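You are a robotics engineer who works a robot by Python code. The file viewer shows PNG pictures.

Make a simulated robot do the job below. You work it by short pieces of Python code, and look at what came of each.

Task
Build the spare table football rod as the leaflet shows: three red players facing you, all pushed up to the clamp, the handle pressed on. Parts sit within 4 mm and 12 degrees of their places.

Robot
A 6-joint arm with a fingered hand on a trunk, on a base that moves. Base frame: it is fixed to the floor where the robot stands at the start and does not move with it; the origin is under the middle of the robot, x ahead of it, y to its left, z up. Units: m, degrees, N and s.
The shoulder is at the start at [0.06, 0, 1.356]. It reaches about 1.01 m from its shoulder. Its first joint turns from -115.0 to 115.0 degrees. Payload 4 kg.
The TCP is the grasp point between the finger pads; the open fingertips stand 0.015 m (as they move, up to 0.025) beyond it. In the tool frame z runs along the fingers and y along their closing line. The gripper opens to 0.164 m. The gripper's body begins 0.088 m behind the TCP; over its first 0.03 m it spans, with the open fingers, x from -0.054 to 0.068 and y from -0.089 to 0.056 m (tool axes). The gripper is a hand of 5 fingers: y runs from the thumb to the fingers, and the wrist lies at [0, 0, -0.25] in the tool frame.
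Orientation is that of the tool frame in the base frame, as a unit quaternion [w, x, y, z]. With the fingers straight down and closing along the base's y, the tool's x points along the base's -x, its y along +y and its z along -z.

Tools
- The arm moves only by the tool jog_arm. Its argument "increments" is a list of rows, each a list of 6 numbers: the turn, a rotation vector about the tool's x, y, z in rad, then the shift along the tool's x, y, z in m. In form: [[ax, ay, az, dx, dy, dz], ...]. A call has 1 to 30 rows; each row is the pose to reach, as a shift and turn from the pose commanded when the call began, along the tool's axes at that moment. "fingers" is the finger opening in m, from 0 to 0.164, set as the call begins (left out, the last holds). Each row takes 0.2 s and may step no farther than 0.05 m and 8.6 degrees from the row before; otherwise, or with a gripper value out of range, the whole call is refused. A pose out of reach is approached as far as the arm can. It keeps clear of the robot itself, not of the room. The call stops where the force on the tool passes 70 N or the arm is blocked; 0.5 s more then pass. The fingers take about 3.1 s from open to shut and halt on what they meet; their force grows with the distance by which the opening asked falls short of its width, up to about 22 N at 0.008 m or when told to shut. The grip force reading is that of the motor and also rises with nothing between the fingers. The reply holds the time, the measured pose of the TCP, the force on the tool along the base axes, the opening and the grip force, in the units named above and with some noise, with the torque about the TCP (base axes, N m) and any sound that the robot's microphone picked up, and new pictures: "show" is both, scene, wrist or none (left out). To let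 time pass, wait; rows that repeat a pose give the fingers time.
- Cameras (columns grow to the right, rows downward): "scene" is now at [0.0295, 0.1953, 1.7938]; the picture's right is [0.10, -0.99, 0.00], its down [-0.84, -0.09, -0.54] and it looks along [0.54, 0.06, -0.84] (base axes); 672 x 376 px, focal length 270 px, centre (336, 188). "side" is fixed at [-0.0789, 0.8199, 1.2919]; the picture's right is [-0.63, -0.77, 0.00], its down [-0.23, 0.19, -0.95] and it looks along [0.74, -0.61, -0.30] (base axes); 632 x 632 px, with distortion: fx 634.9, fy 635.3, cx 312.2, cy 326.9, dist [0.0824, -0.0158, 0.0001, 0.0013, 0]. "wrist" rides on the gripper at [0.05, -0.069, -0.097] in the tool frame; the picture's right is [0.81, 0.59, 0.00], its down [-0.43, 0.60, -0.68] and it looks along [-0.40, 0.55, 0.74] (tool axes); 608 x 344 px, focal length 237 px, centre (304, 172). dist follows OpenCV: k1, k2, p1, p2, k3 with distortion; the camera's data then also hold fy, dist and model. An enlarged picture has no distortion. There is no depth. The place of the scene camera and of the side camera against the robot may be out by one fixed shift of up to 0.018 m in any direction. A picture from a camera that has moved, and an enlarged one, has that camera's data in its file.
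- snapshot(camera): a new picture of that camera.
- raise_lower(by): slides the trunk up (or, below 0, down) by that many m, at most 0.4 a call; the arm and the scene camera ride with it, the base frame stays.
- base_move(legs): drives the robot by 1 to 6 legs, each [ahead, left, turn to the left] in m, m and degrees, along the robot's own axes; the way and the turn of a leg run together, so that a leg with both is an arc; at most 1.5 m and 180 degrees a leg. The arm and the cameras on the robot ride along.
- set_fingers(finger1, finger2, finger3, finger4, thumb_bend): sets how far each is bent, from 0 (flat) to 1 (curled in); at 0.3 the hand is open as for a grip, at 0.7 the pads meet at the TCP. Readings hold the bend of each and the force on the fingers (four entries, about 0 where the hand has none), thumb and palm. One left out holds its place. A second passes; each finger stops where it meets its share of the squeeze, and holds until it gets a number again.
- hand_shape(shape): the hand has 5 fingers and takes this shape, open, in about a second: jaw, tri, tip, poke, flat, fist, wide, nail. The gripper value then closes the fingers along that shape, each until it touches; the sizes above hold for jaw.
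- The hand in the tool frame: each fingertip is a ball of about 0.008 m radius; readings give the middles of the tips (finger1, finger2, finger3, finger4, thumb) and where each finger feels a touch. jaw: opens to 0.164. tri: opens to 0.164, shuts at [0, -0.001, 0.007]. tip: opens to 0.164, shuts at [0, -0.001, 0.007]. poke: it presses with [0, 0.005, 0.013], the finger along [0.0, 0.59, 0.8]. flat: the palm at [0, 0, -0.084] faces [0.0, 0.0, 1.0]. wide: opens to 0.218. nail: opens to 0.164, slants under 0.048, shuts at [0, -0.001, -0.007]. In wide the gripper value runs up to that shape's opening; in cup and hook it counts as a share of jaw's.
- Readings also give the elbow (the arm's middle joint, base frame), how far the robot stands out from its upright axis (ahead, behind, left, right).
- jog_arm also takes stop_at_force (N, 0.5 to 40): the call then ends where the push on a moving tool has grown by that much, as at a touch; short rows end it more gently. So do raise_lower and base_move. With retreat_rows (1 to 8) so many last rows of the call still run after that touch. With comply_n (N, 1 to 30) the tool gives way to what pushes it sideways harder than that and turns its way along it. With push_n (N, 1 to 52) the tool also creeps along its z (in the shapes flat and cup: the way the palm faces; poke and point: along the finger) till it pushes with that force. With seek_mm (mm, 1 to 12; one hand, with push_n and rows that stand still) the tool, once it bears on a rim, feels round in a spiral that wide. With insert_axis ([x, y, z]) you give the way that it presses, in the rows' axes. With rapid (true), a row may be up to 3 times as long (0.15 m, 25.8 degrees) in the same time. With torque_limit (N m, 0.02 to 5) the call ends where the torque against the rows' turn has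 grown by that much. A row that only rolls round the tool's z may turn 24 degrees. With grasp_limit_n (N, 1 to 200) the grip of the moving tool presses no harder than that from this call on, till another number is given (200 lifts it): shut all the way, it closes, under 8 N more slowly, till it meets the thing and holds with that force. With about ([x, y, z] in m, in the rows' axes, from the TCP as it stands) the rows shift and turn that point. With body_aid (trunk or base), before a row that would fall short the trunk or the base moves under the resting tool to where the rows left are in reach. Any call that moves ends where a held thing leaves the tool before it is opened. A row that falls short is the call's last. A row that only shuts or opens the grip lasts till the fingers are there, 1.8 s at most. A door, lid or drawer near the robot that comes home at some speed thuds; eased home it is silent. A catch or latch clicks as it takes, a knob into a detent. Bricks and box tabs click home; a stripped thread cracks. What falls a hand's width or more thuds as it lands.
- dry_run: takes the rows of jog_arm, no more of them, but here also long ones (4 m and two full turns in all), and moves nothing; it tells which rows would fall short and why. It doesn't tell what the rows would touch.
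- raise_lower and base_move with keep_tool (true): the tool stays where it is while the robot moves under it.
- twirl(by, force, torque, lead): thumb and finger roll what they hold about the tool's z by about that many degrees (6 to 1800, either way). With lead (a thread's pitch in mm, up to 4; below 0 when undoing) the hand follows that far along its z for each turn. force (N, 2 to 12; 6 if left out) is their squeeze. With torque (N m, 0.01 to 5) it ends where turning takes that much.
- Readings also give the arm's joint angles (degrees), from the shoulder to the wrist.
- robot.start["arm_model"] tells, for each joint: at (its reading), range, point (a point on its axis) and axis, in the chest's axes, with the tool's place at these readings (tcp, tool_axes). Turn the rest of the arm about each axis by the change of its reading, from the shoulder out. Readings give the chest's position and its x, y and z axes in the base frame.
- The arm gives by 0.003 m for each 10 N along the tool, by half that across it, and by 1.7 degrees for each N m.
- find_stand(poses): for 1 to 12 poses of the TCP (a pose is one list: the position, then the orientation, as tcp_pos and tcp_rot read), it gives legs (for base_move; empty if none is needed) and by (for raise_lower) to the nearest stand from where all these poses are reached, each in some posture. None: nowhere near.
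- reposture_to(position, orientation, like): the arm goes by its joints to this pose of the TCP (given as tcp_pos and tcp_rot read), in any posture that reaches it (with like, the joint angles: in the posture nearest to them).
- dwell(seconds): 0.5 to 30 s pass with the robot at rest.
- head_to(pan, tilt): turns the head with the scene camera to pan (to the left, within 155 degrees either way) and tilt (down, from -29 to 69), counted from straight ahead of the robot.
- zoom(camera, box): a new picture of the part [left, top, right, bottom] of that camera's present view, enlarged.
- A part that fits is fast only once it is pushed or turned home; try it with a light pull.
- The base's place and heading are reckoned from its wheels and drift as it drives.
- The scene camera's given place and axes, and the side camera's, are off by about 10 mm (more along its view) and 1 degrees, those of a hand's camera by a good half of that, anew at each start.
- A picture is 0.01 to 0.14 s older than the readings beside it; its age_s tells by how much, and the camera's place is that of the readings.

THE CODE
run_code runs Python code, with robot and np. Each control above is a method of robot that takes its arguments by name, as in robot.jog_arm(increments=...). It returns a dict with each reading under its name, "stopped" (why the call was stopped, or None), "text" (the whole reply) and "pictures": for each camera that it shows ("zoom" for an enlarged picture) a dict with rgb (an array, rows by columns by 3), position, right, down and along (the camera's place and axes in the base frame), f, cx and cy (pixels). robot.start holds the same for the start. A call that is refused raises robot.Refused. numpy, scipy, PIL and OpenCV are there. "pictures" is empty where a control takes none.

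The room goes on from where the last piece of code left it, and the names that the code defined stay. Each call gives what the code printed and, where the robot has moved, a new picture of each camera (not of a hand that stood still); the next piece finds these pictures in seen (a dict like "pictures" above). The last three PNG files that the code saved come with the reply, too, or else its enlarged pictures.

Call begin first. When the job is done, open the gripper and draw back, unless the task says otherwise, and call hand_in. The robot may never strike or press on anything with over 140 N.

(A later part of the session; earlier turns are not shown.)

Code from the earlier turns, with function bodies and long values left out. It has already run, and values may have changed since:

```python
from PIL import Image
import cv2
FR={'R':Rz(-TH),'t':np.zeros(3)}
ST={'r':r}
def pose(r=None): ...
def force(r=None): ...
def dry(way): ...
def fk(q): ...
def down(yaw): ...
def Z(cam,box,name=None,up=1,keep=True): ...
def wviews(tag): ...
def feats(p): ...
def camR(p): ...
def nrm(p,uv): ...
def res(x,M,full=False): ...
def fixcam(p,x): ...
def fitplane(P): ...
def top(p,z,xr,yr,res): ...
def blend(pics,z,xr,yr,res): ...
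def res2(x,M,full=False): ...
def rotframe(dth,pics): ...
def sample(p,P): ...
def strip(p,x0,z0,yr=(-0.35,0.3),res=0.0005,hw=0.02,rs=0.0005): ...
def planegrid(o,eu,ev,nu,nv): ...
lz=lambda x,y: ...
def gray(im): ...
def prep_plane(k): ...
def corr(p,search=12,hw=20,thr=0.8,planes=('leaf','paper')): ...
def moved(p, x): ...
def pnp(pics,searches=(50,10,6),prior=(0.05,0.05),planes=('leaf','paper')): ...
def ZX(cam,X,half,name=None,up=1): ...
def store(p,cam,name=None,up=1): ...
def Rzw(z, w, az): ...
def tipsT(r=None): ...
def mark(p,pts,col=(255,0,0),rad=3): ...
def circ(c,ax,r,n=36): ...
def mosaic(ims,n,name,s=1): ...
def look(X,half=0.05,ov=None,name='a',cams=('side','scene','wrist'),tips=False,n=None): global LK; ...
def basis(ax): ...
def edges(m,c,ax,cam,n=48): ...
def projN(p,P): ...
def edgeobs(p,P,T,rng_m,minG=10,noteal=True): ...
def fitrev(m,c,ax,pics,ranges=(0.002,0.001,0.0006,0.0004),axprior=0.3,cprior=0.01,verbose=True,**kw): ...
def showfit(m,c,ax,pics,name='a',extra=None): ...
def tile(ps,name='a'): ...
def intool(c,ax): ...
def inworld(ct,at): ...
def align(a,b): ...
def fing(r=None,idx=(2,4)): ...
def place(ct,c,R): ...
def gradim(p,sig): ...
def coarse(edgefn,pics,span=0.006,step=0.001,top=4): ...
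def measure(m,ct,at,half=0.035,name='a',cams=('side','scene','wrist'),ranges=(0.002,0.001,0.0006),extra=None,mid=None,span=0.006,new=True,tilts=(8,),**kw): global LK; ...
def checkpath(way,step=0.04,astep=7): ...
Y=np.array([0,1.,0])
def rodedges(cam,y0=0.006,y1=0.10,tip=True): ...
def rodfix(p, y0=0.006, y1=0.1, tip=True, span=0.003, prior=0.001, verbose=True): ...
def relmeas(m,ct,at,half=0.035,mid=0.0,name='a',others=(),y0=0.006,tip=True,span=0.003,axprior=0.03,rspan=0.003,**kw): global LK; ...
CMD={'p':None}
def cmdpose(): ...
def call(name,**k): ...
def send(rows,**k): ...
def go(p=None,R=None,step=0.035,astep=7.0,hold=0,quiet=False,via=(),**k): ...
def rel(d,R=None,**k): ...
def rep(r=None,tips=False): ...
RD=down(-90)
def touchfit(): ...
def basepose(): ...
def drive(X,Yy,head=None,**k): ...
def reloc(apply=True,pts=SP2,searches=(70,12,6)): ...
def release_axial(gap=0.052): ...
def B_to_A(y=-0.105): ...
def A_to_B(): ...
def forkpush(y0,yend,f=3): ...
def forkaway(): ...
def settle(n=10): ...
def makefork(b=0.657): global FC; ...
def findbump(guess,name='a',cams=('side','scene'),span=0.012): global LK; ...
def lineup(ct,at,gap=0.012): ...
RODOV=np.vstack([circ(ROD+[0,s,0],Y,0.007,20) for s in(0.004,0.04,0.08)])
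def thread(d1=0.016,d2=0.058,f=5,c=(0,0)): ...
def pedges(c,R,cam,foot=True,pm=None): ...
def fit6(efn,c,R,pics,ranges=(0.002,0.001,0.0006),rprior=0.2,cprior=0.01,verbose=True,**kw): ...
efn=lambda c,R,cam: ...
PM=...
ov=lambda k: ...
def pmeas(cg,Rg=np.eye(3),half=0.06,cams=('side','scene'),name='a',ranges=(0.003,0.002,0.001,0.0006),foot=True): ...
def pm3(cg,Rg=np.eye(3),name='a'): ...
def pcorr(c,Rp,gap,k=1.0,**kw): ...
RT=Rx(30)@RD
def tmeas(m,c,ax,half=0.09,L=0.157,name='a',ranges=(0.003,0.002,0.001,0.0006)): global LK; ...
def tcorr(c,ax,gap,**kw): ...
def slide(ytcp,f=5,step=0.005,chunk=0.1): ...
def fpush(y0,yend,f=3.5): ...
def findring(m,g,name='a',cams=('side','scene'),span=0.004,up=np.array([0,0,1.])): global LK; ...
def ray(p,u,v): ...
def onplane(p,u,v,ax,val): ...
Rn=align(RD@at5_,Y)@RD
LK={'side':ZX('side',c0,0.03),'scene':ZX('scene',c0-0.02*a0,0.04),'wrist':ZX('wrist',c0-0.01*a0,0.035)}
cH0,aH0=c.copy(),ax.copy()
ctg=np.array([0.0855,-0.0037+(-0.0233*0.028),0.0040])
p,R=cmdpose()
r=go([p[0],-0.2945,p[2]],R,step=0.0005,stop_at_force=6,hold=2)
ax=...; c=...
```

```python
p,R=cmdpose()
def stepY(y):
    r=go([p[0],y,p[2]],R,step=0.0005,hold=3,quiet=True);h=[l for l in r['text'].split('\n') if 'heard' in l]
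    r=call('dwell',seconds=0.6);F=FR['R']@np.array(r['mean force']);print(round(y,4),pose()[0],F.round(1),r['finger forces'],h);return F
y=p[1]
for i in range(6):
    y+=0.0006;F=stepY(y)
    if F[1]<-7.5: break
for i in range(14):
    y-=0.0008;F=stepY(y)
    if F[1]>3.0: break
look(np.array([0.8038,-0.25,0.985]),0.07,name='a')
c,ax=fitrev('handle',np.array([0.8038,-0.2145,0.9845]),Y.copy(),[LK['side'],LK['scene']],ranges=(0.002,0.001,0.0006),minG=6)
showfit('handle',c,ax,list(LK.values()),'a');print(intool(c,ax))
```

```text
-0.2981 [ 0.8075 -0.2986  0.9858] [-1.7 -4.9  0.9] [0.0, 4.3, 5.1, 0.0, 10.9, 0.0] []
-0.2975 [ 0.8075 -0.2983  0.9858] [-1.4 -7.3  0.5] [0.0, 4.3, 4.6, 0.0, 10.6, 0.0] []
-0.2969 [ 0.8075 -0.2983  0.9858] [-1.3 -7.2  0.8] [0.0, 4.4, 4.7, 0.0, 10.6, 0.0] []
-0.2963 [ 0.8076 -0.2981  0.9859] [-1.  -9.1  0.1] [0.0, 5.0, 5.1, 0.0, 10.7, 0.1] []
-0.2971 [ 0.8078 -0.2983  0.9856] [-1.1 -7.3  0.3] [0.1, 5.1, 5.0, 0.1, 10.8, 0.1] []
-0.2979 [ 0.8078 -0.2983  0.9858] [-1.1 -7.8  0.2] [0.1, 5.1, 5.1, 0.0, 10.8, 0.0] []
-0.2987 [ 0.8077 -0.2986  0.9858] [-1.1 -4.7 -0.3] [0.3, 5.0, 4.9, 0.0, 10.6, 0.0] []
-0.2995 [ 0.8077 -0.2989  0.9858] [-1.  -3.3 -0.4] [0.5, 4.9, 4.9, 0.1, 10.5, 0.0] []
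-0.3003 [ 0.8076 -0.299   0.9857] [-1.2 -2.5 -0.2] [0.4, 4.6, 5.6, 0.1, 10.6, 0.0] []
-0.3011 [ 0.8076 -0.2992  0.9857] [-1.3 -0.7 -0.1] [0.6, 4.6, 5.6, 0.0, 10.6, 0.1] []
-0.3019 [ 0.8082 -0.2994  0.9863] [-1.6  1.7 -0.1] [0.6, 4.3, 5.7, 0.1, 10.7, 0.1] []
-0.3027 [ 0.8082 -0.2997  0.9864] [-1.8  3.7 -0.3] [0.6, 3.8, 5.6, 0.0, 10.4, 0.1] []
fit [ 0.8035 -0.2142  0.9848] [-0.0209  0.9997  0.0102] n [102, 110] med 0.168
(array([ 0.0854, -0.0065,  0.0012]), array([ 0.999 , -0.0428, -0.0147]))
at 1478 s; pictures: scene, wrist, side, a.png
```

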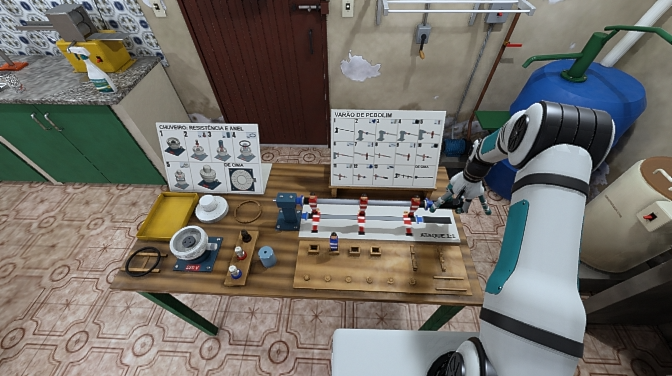

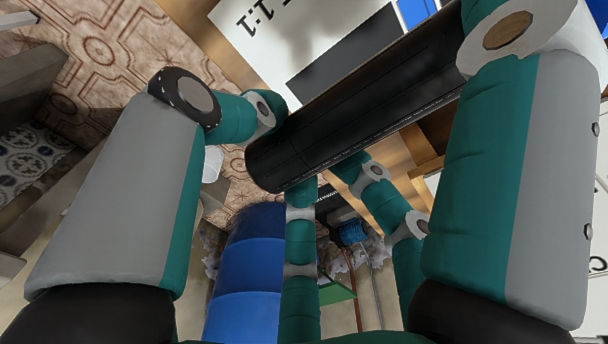

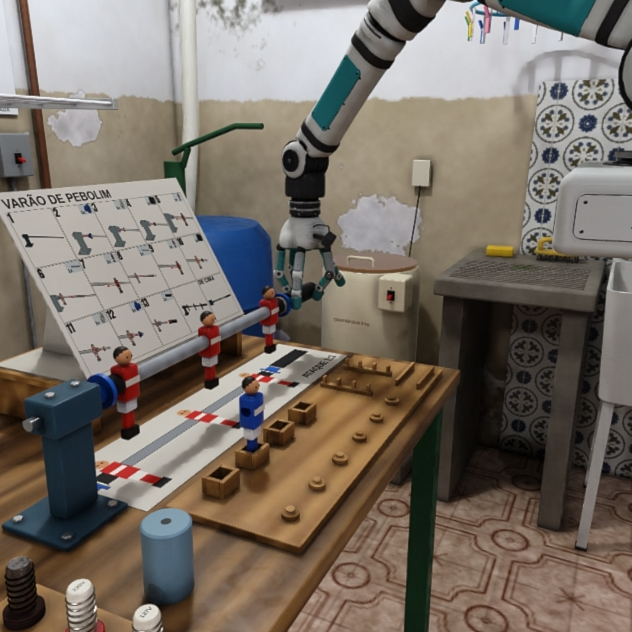

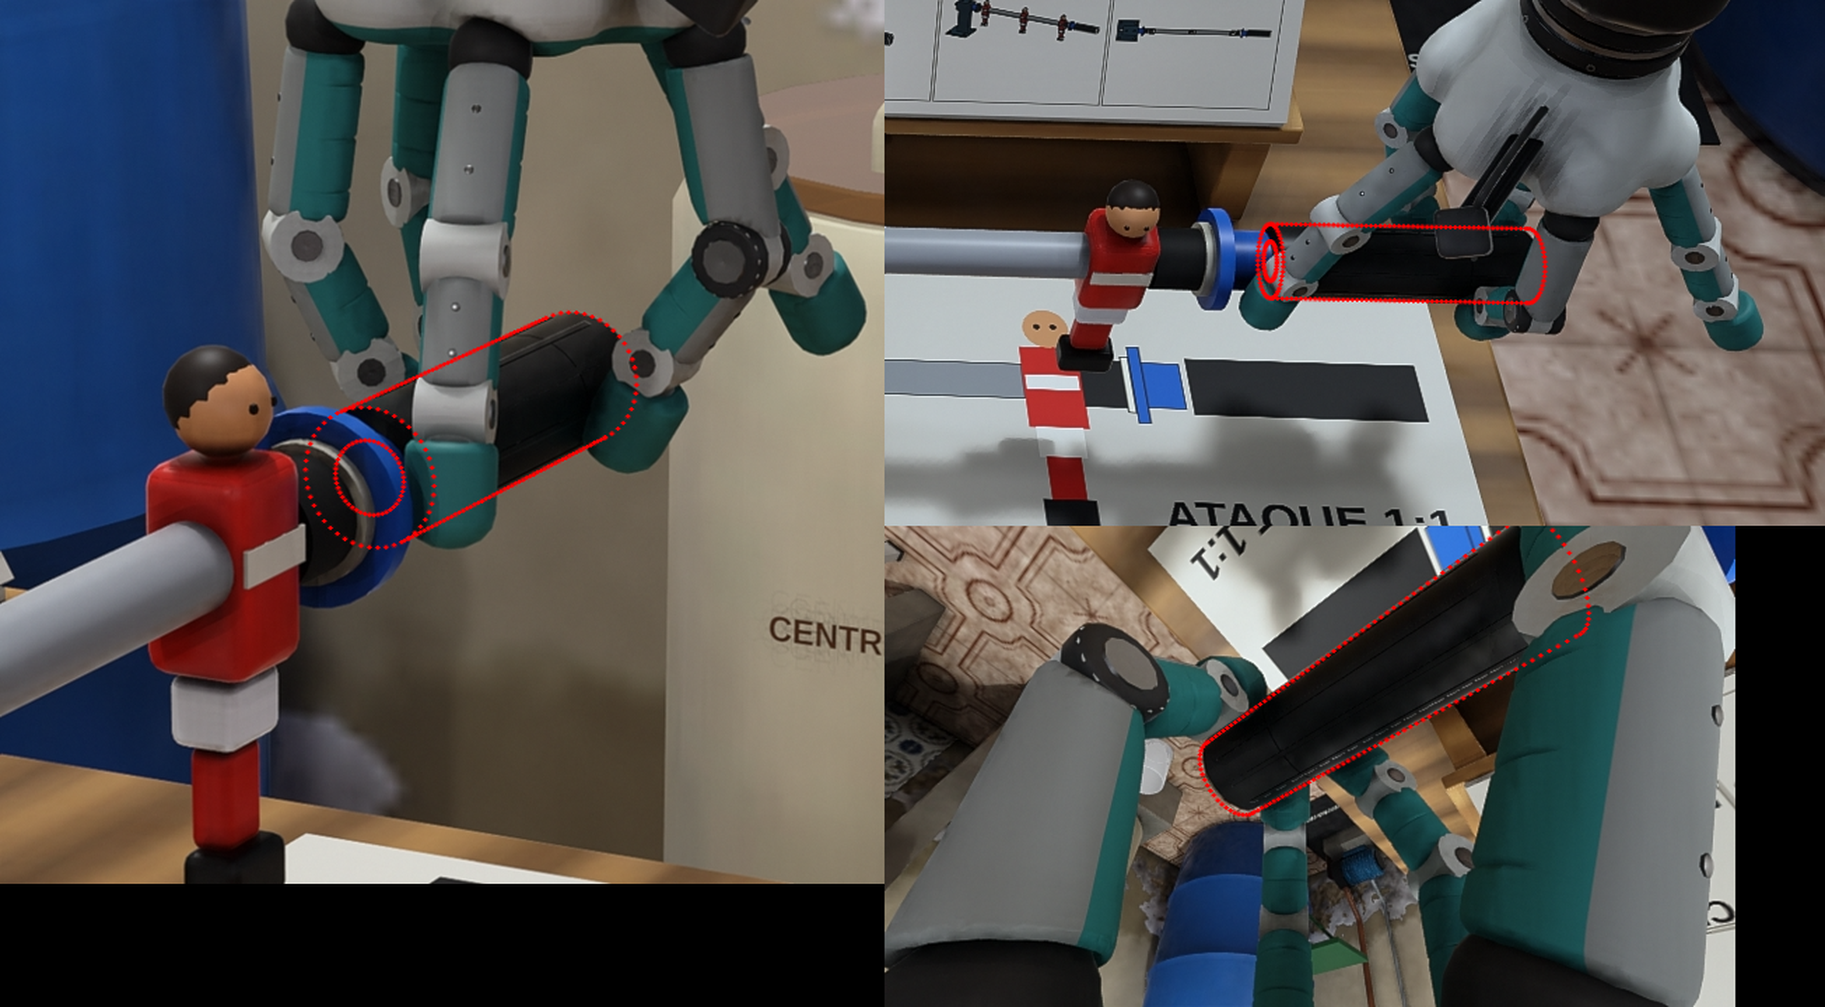

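```python
stepY(-0.3013)
call('set_fingers',finger2=0.55,finger3=0.55,thumb_bend=0.55);settle();rep(tips=True)
p,R=pose();CMD['p']=None
go([p[0]-0.003,p[1]-0.015,p[2]],R,step=0.003,stop_at_force=3)
if not ST['r']['stopped']:
    rel([0,0,0.10],step=0.008,stop_at_force=3)
    go([0.66,-0.36,1.14],RD,step=0.025)
```

```text
-0.3013 [ 0.8081 -0.2994  0.9864] [-1.3  1.7 -0.1] [0.4, 4.5, 5.7, 0.0, 10.9, 0.0] []
t=1483.2 p=[ 0.8084 -0.2997  0.9867] z=[ 0.002 -0.008 -1.   ] F=[-0.4  0.3 -0.2] M=[-0.03  0.03  0.04] gap=0.0752 ff=[0.5, 0.0, 0.0, 0.0, 0.0, 0.0] q=[19.9, 56.4, 0.0, 82.0, -0.4, 41.1, -17.2]
  bend=[0.27, 0.55, 0.55, 0.18, 0.55] tips=[[0.0896, -0.0293, 0.004], [0.0243, 0.03, 0.0059], [-0.0229, 0.0307, 0.0056], [-0.0988, -0.0316, 0.0], [-0.0001, -0.0377, 0.0061]] touch=[[0.0849, -0.0224, 0.0011], None, None, None, None] meanF=[-0.28  0.99 -0.22]
t=1484.7 p=[ 0.8048 -0.3164  0.9867] z=[ 0.002 -0.008 -1.   ] F=[-0.9  0.5 -0.1] M=[-0.02  0.04  0.01] gap=0.0748 ff=[0.0, 0.1, 0.1, 0.0, 0.0, 0.0] q=[21.3, 56.6, 0.0, 81.5, -0.3, 41.4, -18.7]
t=1489.3 p=[ 0.8055 -0.3156  1.0858] z=[-0.    -0.007 -1.   ] F=[ 0.5 -0.5  0.2] M=[0.   0.01 0.02] gap=0.0748 ff=[0.0, 0.0, 0.0, 0.0, 0.0, 0.0] q=[21.3, 46.0, 0.0, 84.1, -0.3, 49.4, -18.7]
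t=1491.1 p=[ 0.6612 -0.3592  1.1388] z=[-0.003  0.001 -1.   ] F=[ 0.  -0.2 -0.7] M=[ 0.02 -0.01 -0.03] gap=0.0748 ff=[0.0, 0.0, 0.0, 0.1, 0.0, 0.0] q=[31.9, 26.5, 0.0, 108.8, 0.3, 44.5, -30.9]
at 1491 s; pictures: scene, wrist, side
```

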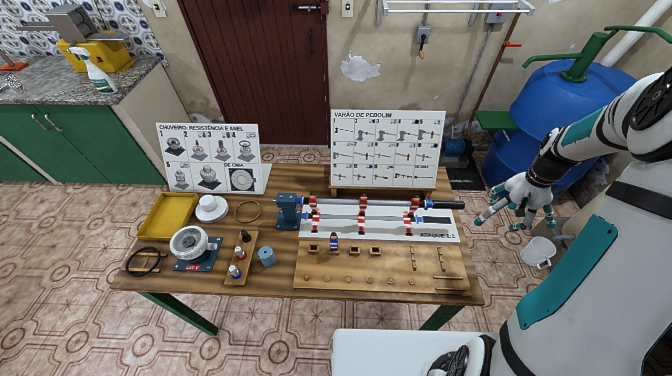

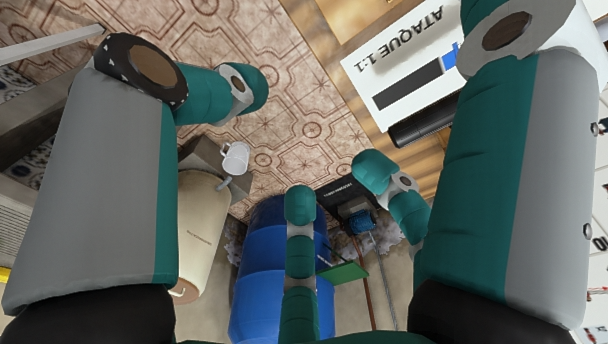

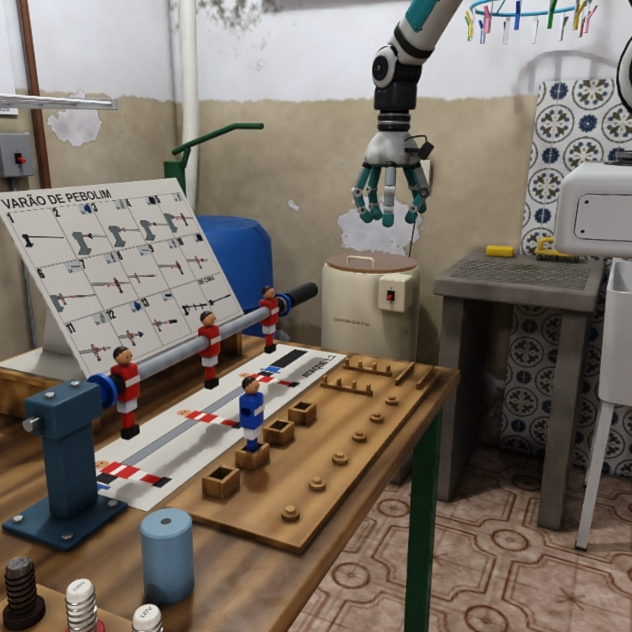

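```python
call('dwell',seconds=2)
pts=[np.array([0.8038,y,0.975]) for y in (0.235,0.036,-0.19)]
SC=[ZX('scene',X,0.09) for X in pts];SD=[ZX('side',X,0.08) for X in pts]
mosaic([p['rgb'] for p in SC]+[ZX('scene',np.array([0.8038,-0.0,0.93]),0.36)['rgb']],2,'a',1.4)
mosaic([p['rgb'] for p in SD],3,'b',1.0)
c,ax=fitrev('handle',np.array([0.8038,-0.2145,0.9845]),Y.copy(),[SD[2],SC[2]],ranges=(0.002,0.001,0.0006),minG=6)
cb,ab=fitrev('bear2',np.array([0.8038,-0.1871,0.9849]),Y.copy(),[SD[2],SC[2]],ranges=(0.002,0.001,0.0006))
print(PM); print(RT)
```

```text
fit [ 0.8035 -0.214   0.985 ] [-0.0173  0.9998  0.0103] n [171, 178] med 0.15
fit [ 0.804  -0.1874  0.9838] [-0.0014  0.9998 -0.0177] n [74, 136] med 0.166
{'boxes': [((0, 0, -0.003), (0.011, 0.014, 0.023), 0.003), ((0, 0, -0.0335), (0.007, 0.011, 0.0075), 0.002), ((0, 0, -0.053), (0.004, 0.008, 0.013), 0.001), ((0, 0, -0.072), (0.0065, 0.012, 0.007), 0.002)], 'head': ((0.001, 0, 0.0318), 0.0115), 'hole': 0.0075, 'flat': 0.0055, 'stripe': (0.004, -0.004)}
[[-0.     1.     0.   ]
 [ 0.866  0.     0.5  ]
 [ 0.5    0.    -0.866]]
at 1493 s; pictures: scene, wrist, side, a.png, b.png
```

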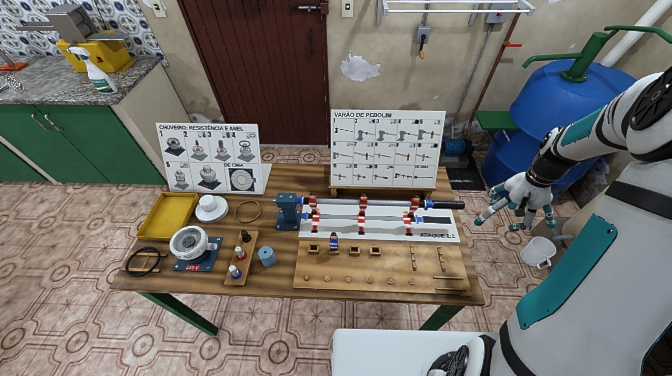

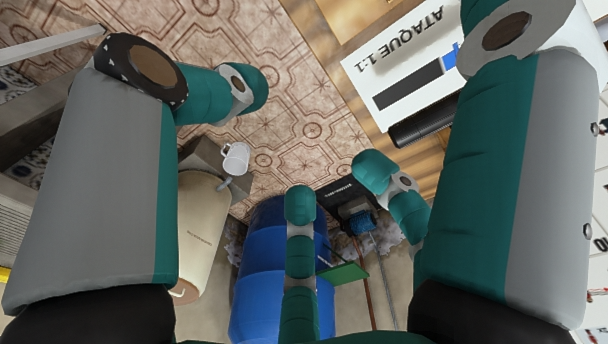

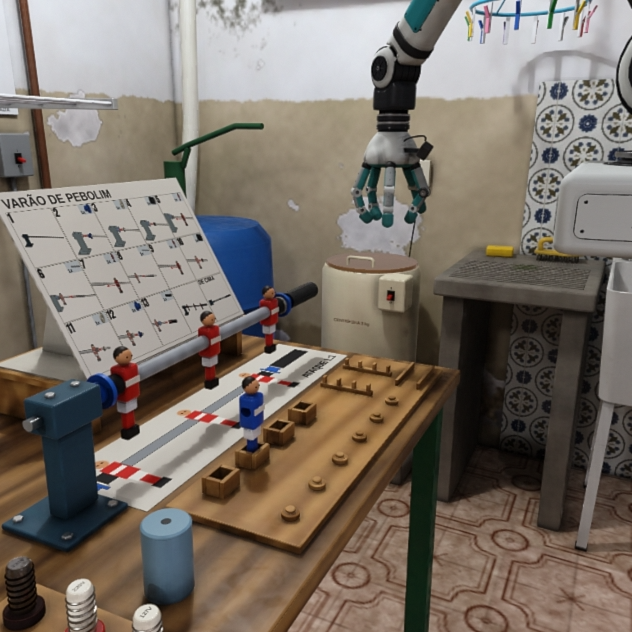

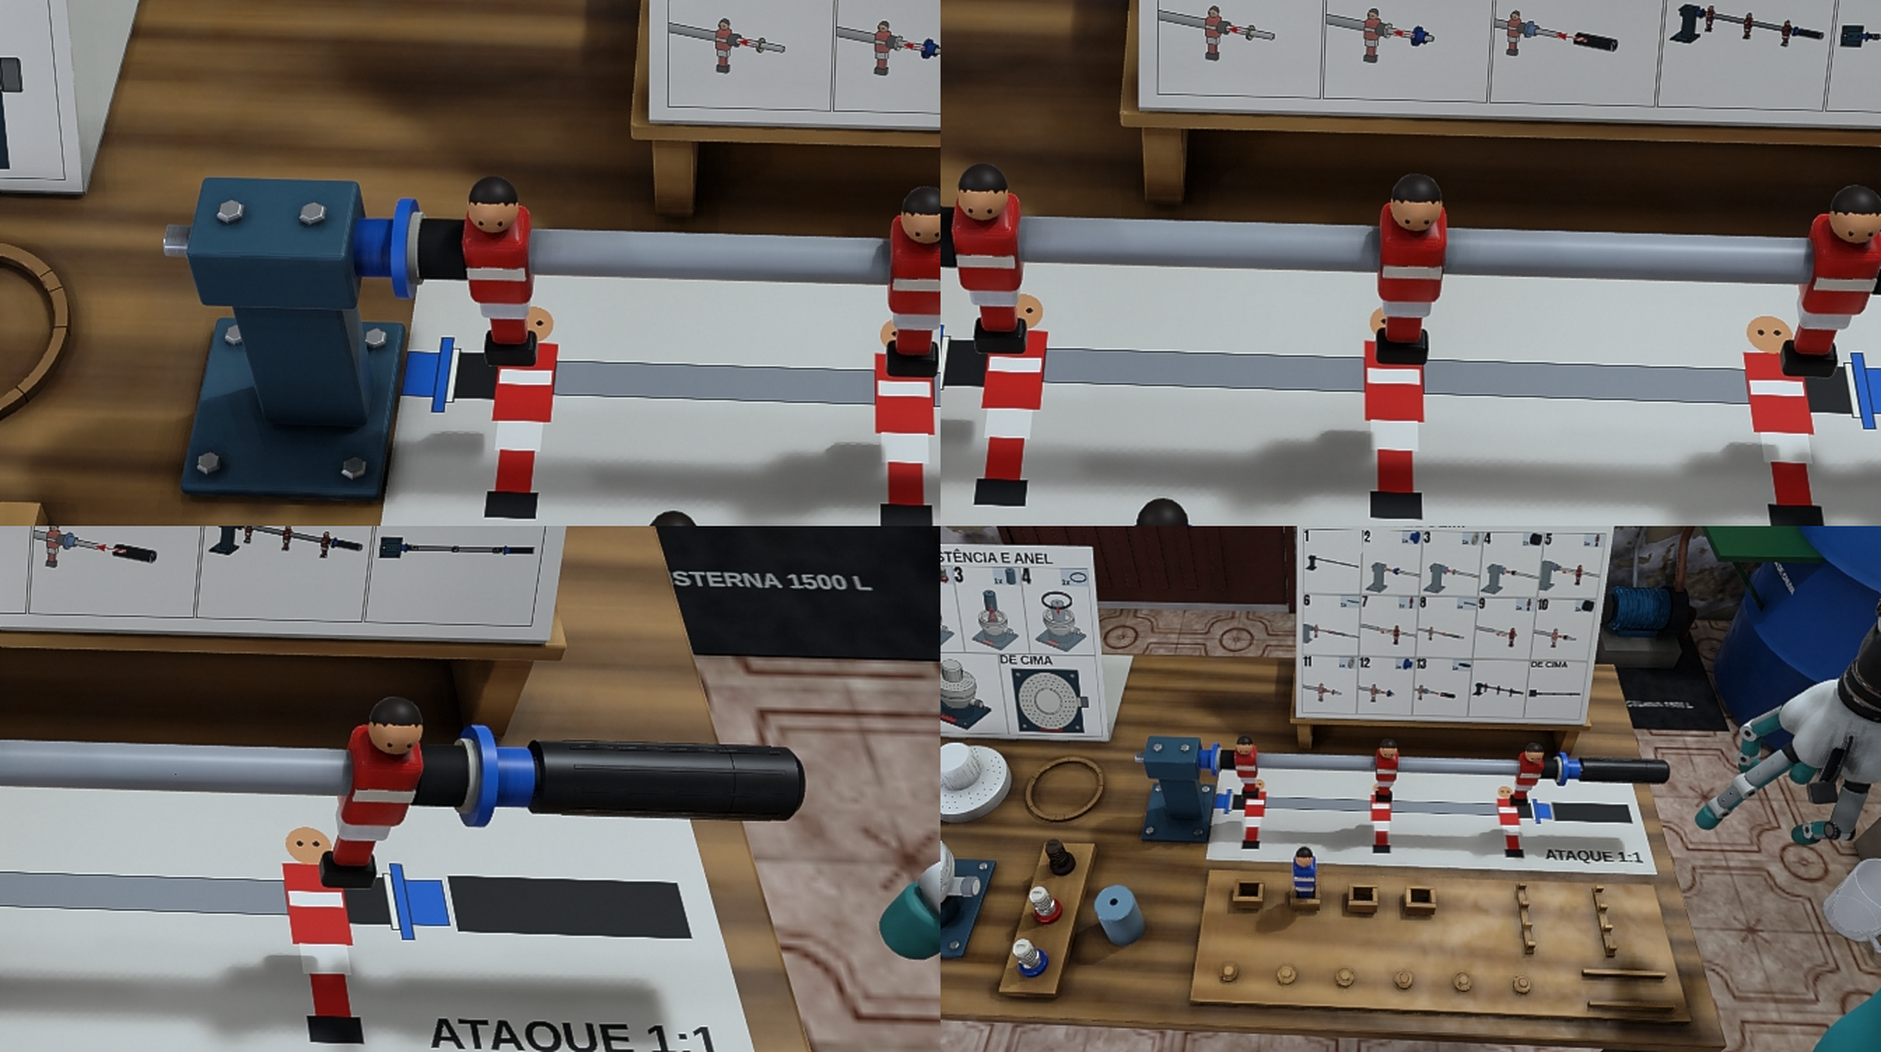

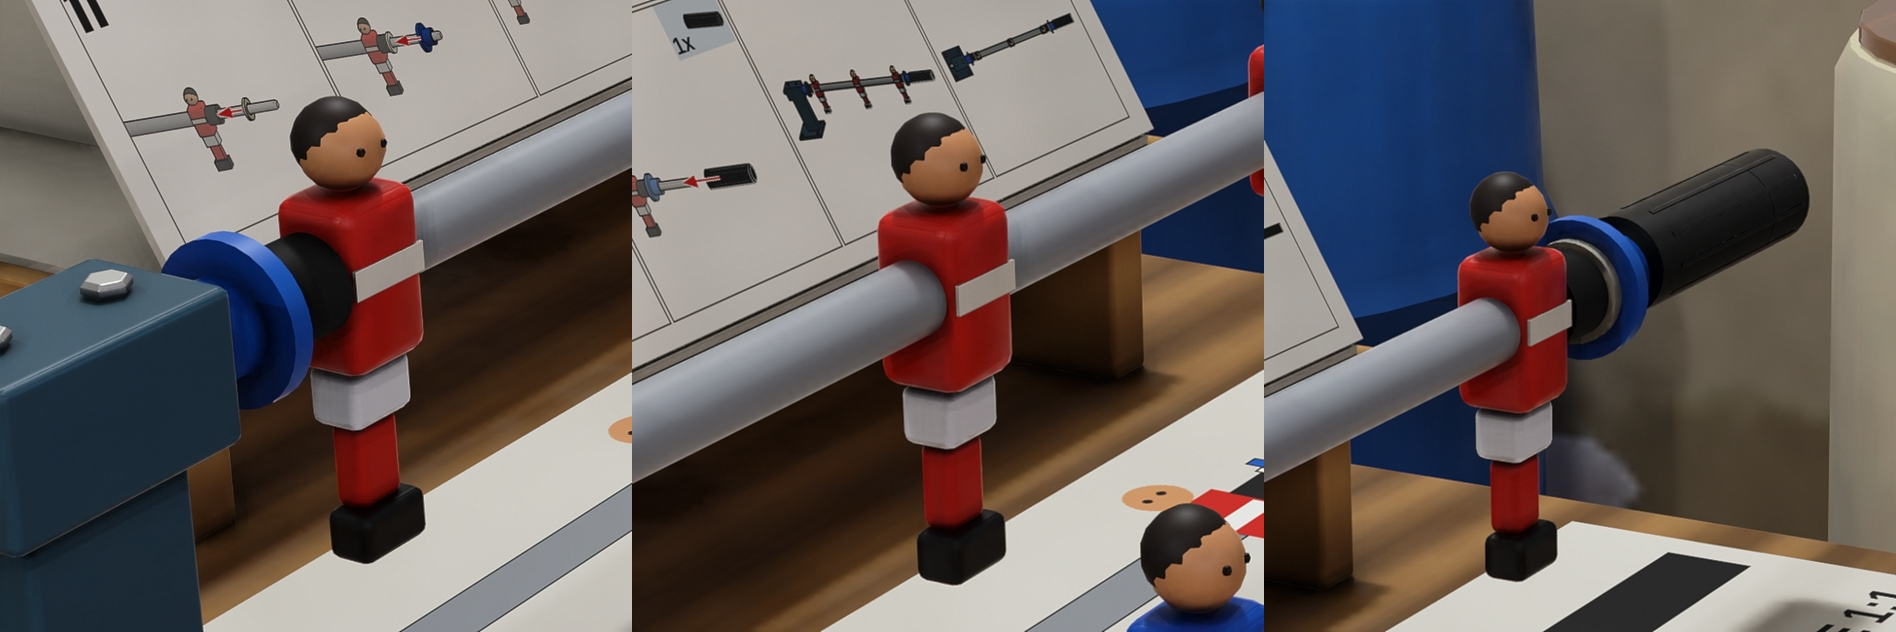

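```python
for y in (0.2200,0.0363,-0.1487):
    cg=np.array([0.8038,y,0.9845]);pp=[ZX('side',cg+[0,0,-0.015],0.065),ZX('scene',cg+[0,0,-0.015],0.065)]
    fit6(lambda c,R,cam:pedges(c,R,cam),cg,np.eye(3),pp,ranges=(0.002,0.001,0.0006))
fitrev('bump',np.array([0.8038,0.254,0.9845]),Y.copy(),[SD[0],SC[0]],ranges=(0.002,0.001,0.0006))
# orthographic view of the 1:1 drawing with the real parts' places marked
p=ZX('scene',np.array([0.8038,-0.02,0.852]),0.22)
ys=np.arange(0.30,-0.35,-0.0004);xs=np.arange(0.86,0.70,-0.0004)
G=np.stack([np.repeat(xs[:,None],len(ys),1),np.repeat(ys[None],len(xs),0),np.full((len(xs),len(ys)),0.8515)],-1).reshape(-1,3)
uv=projN(p,G)[0].reshape(len(xs),len(ys),2).astype(np.float32)
im=cv2.remap(p['rgb'],uv[...,0],uv[...,1],cv2.INTER_CUBIC)
for y in (0.2200,0.0363,-0.1487,-0.1874,-0.214,-0.324):
    k=int(round((0.30-y)/0.0004));im[::3,k]=(0,255,0)
Image.fromarray(im).save('a.png')
checkpath([(np.array([0.58,-0.36,1.16]),RD)])
```

```text
fit [0.8033 0.2211 0.9835] rot [-0.1  0.6  0.4] n [276, 367] med 0.239
fit [0.804  0.036  0.9836] rot [ 0.1  0.2 -4. ] n [302, 380] med 0.266
fit [ 0.8041 -0.1491  0.9836] rot [ 0.2  0.2 -1.1] n [321, 421] med 0.364
fit [0.8051 0.2545 0.9825] [ 0.0532  0.9964 -0.0656] n [57, 113] med 0.283
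min [ 33.2  15.8   0.  112.9   0.1  42.6 -36. ] max [ 37.1  23.1   0.  121.3   0.2  43.9 -32.1] maxstep [2.  3.7 0.  4.3 0.1 0.7 2. ]
at 1493 s; pictures: a.png
```

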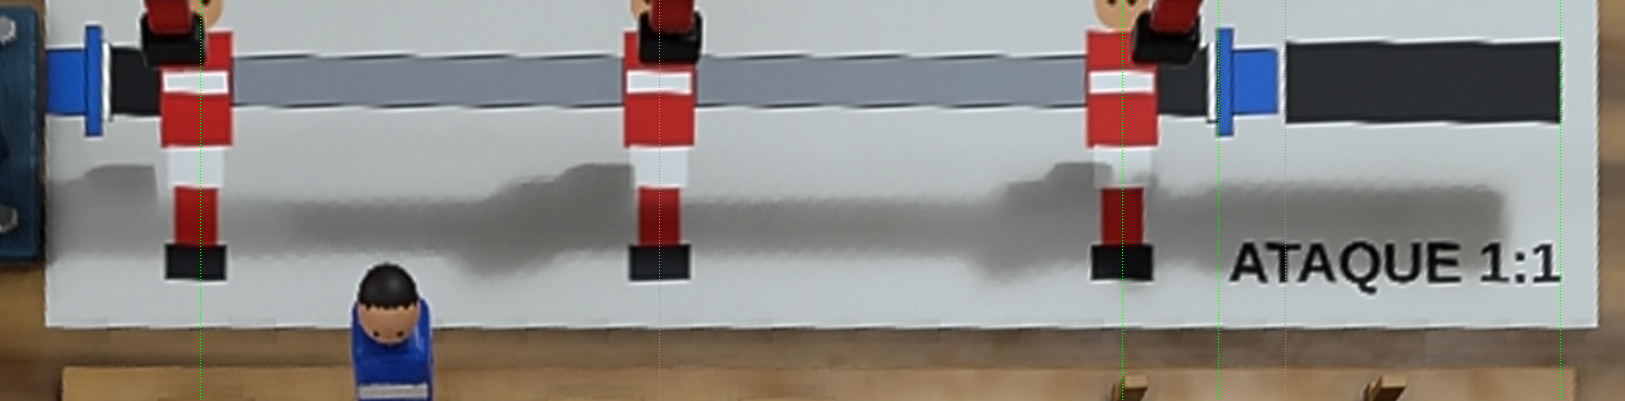

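```python
call('hand_shape',shape='jaw')
go([0.58,-0.36,1.16],RD,step=0.02,hold=2,fingers=0.164,grasp_limit_n=200);settle();rep(tips=True)
Image.fromarray(ZX('scene',np.array([0.76,0.0,0.93]),0.25)['rgb']).resize((1344,752),Image.LANCZOS).save('a.png')
```

```text
t=1495.9 p=[ 0.5797 -0.3594  1.1594] z=[-0.006  0.001 -1.   ] F=[0.7 0.  0.1] M=[ 0.03 -0.    0.02] gap=0.1632 ff=[0.0, 0.0, 0.0, 0.0, 0.0, 0.1] q=[37.3, 15.9, 0.0, 121.3, 0.2, 42.8, -36.1] meanF=[-0.26  0.08  0.08]
t=1497.1 p=[ 0.5798 -0.3594  1.1595] z=[-0.006  0.001 -1.   ] F=[ 0.3  0.9 -0.6] M=[ 0.   -0.01  0.  ] gap=0.1632 ff=[0.0, 0.1, 0.0, 0.0, 0.0, 0.0] q=[37.2, 16.0, 0.0, 121.2, 0.2, 42.8, -36.1]
  bend=[0.3, 0.3, 0.3, 0.3, 0.29] tips=[[0.0851, -0.028, 0.0055], [0.0526, 0.0724, 0.0067], [-0.0532, 0.073, 0.0074], [-0.0849, -0.0282, 0.0068], [0.0005, -0.09, 0.0064]] touch=None meanF=[ 0.16 -0.09  0.52]
at 1497 s; pictures: scene, wrist, side, a.png
```

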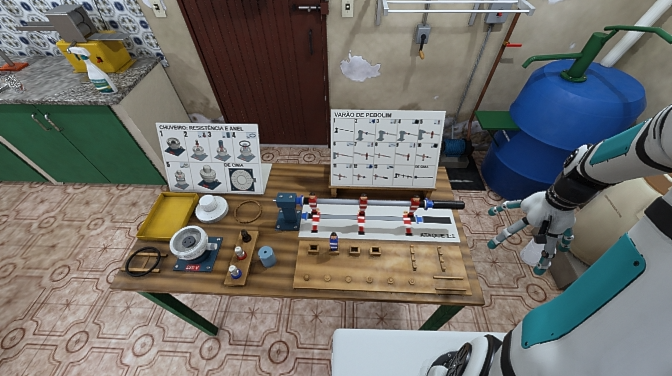

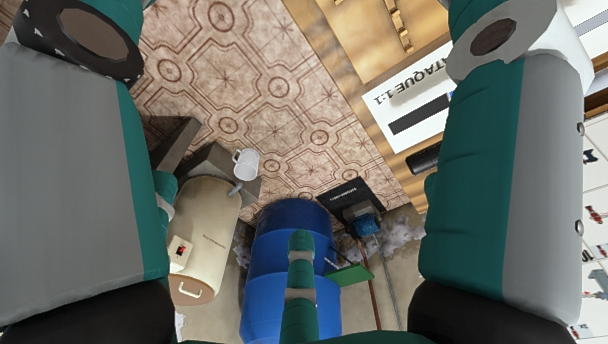

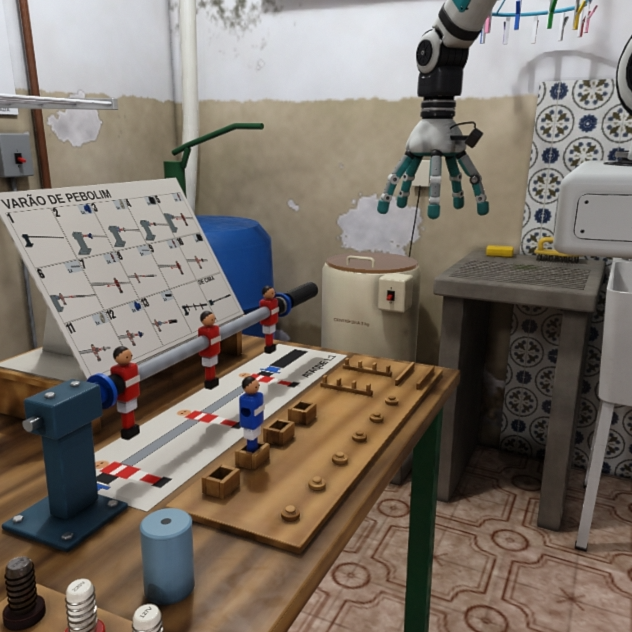

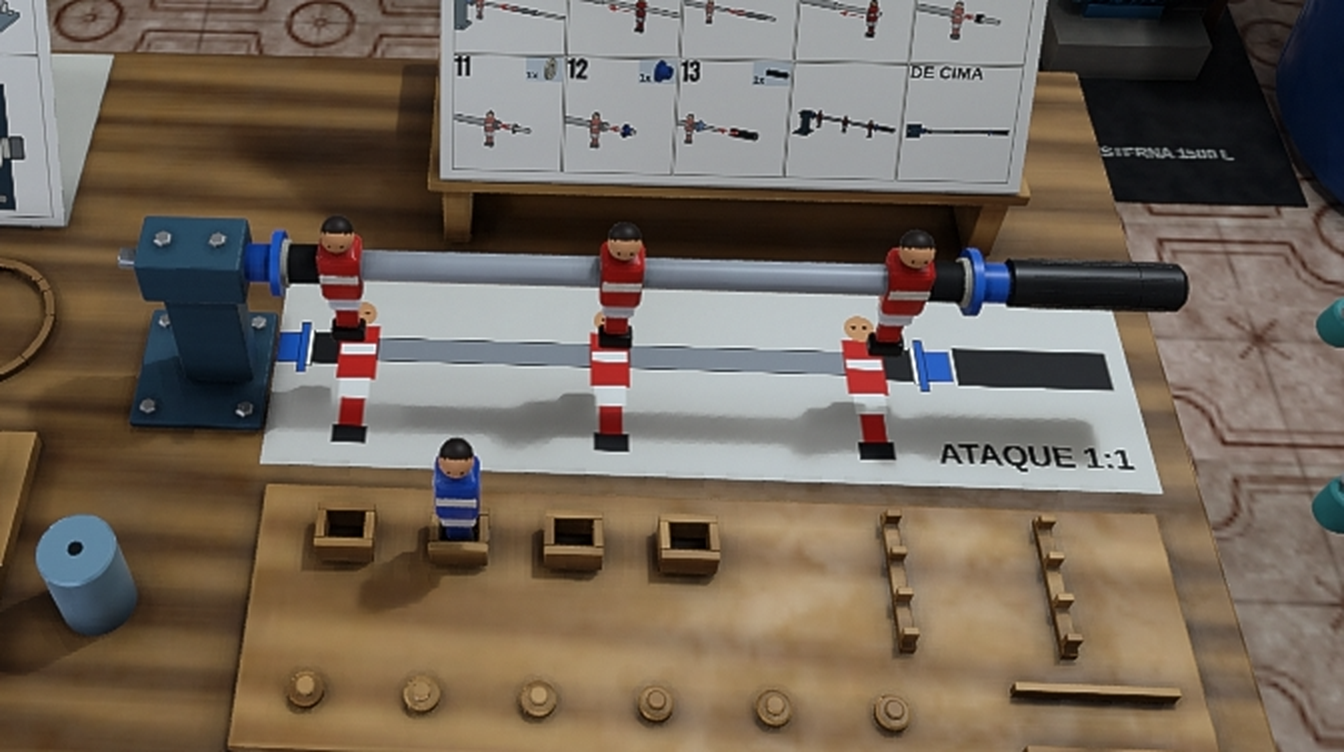

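Request:
hand_in()

```text
Handed in.
```

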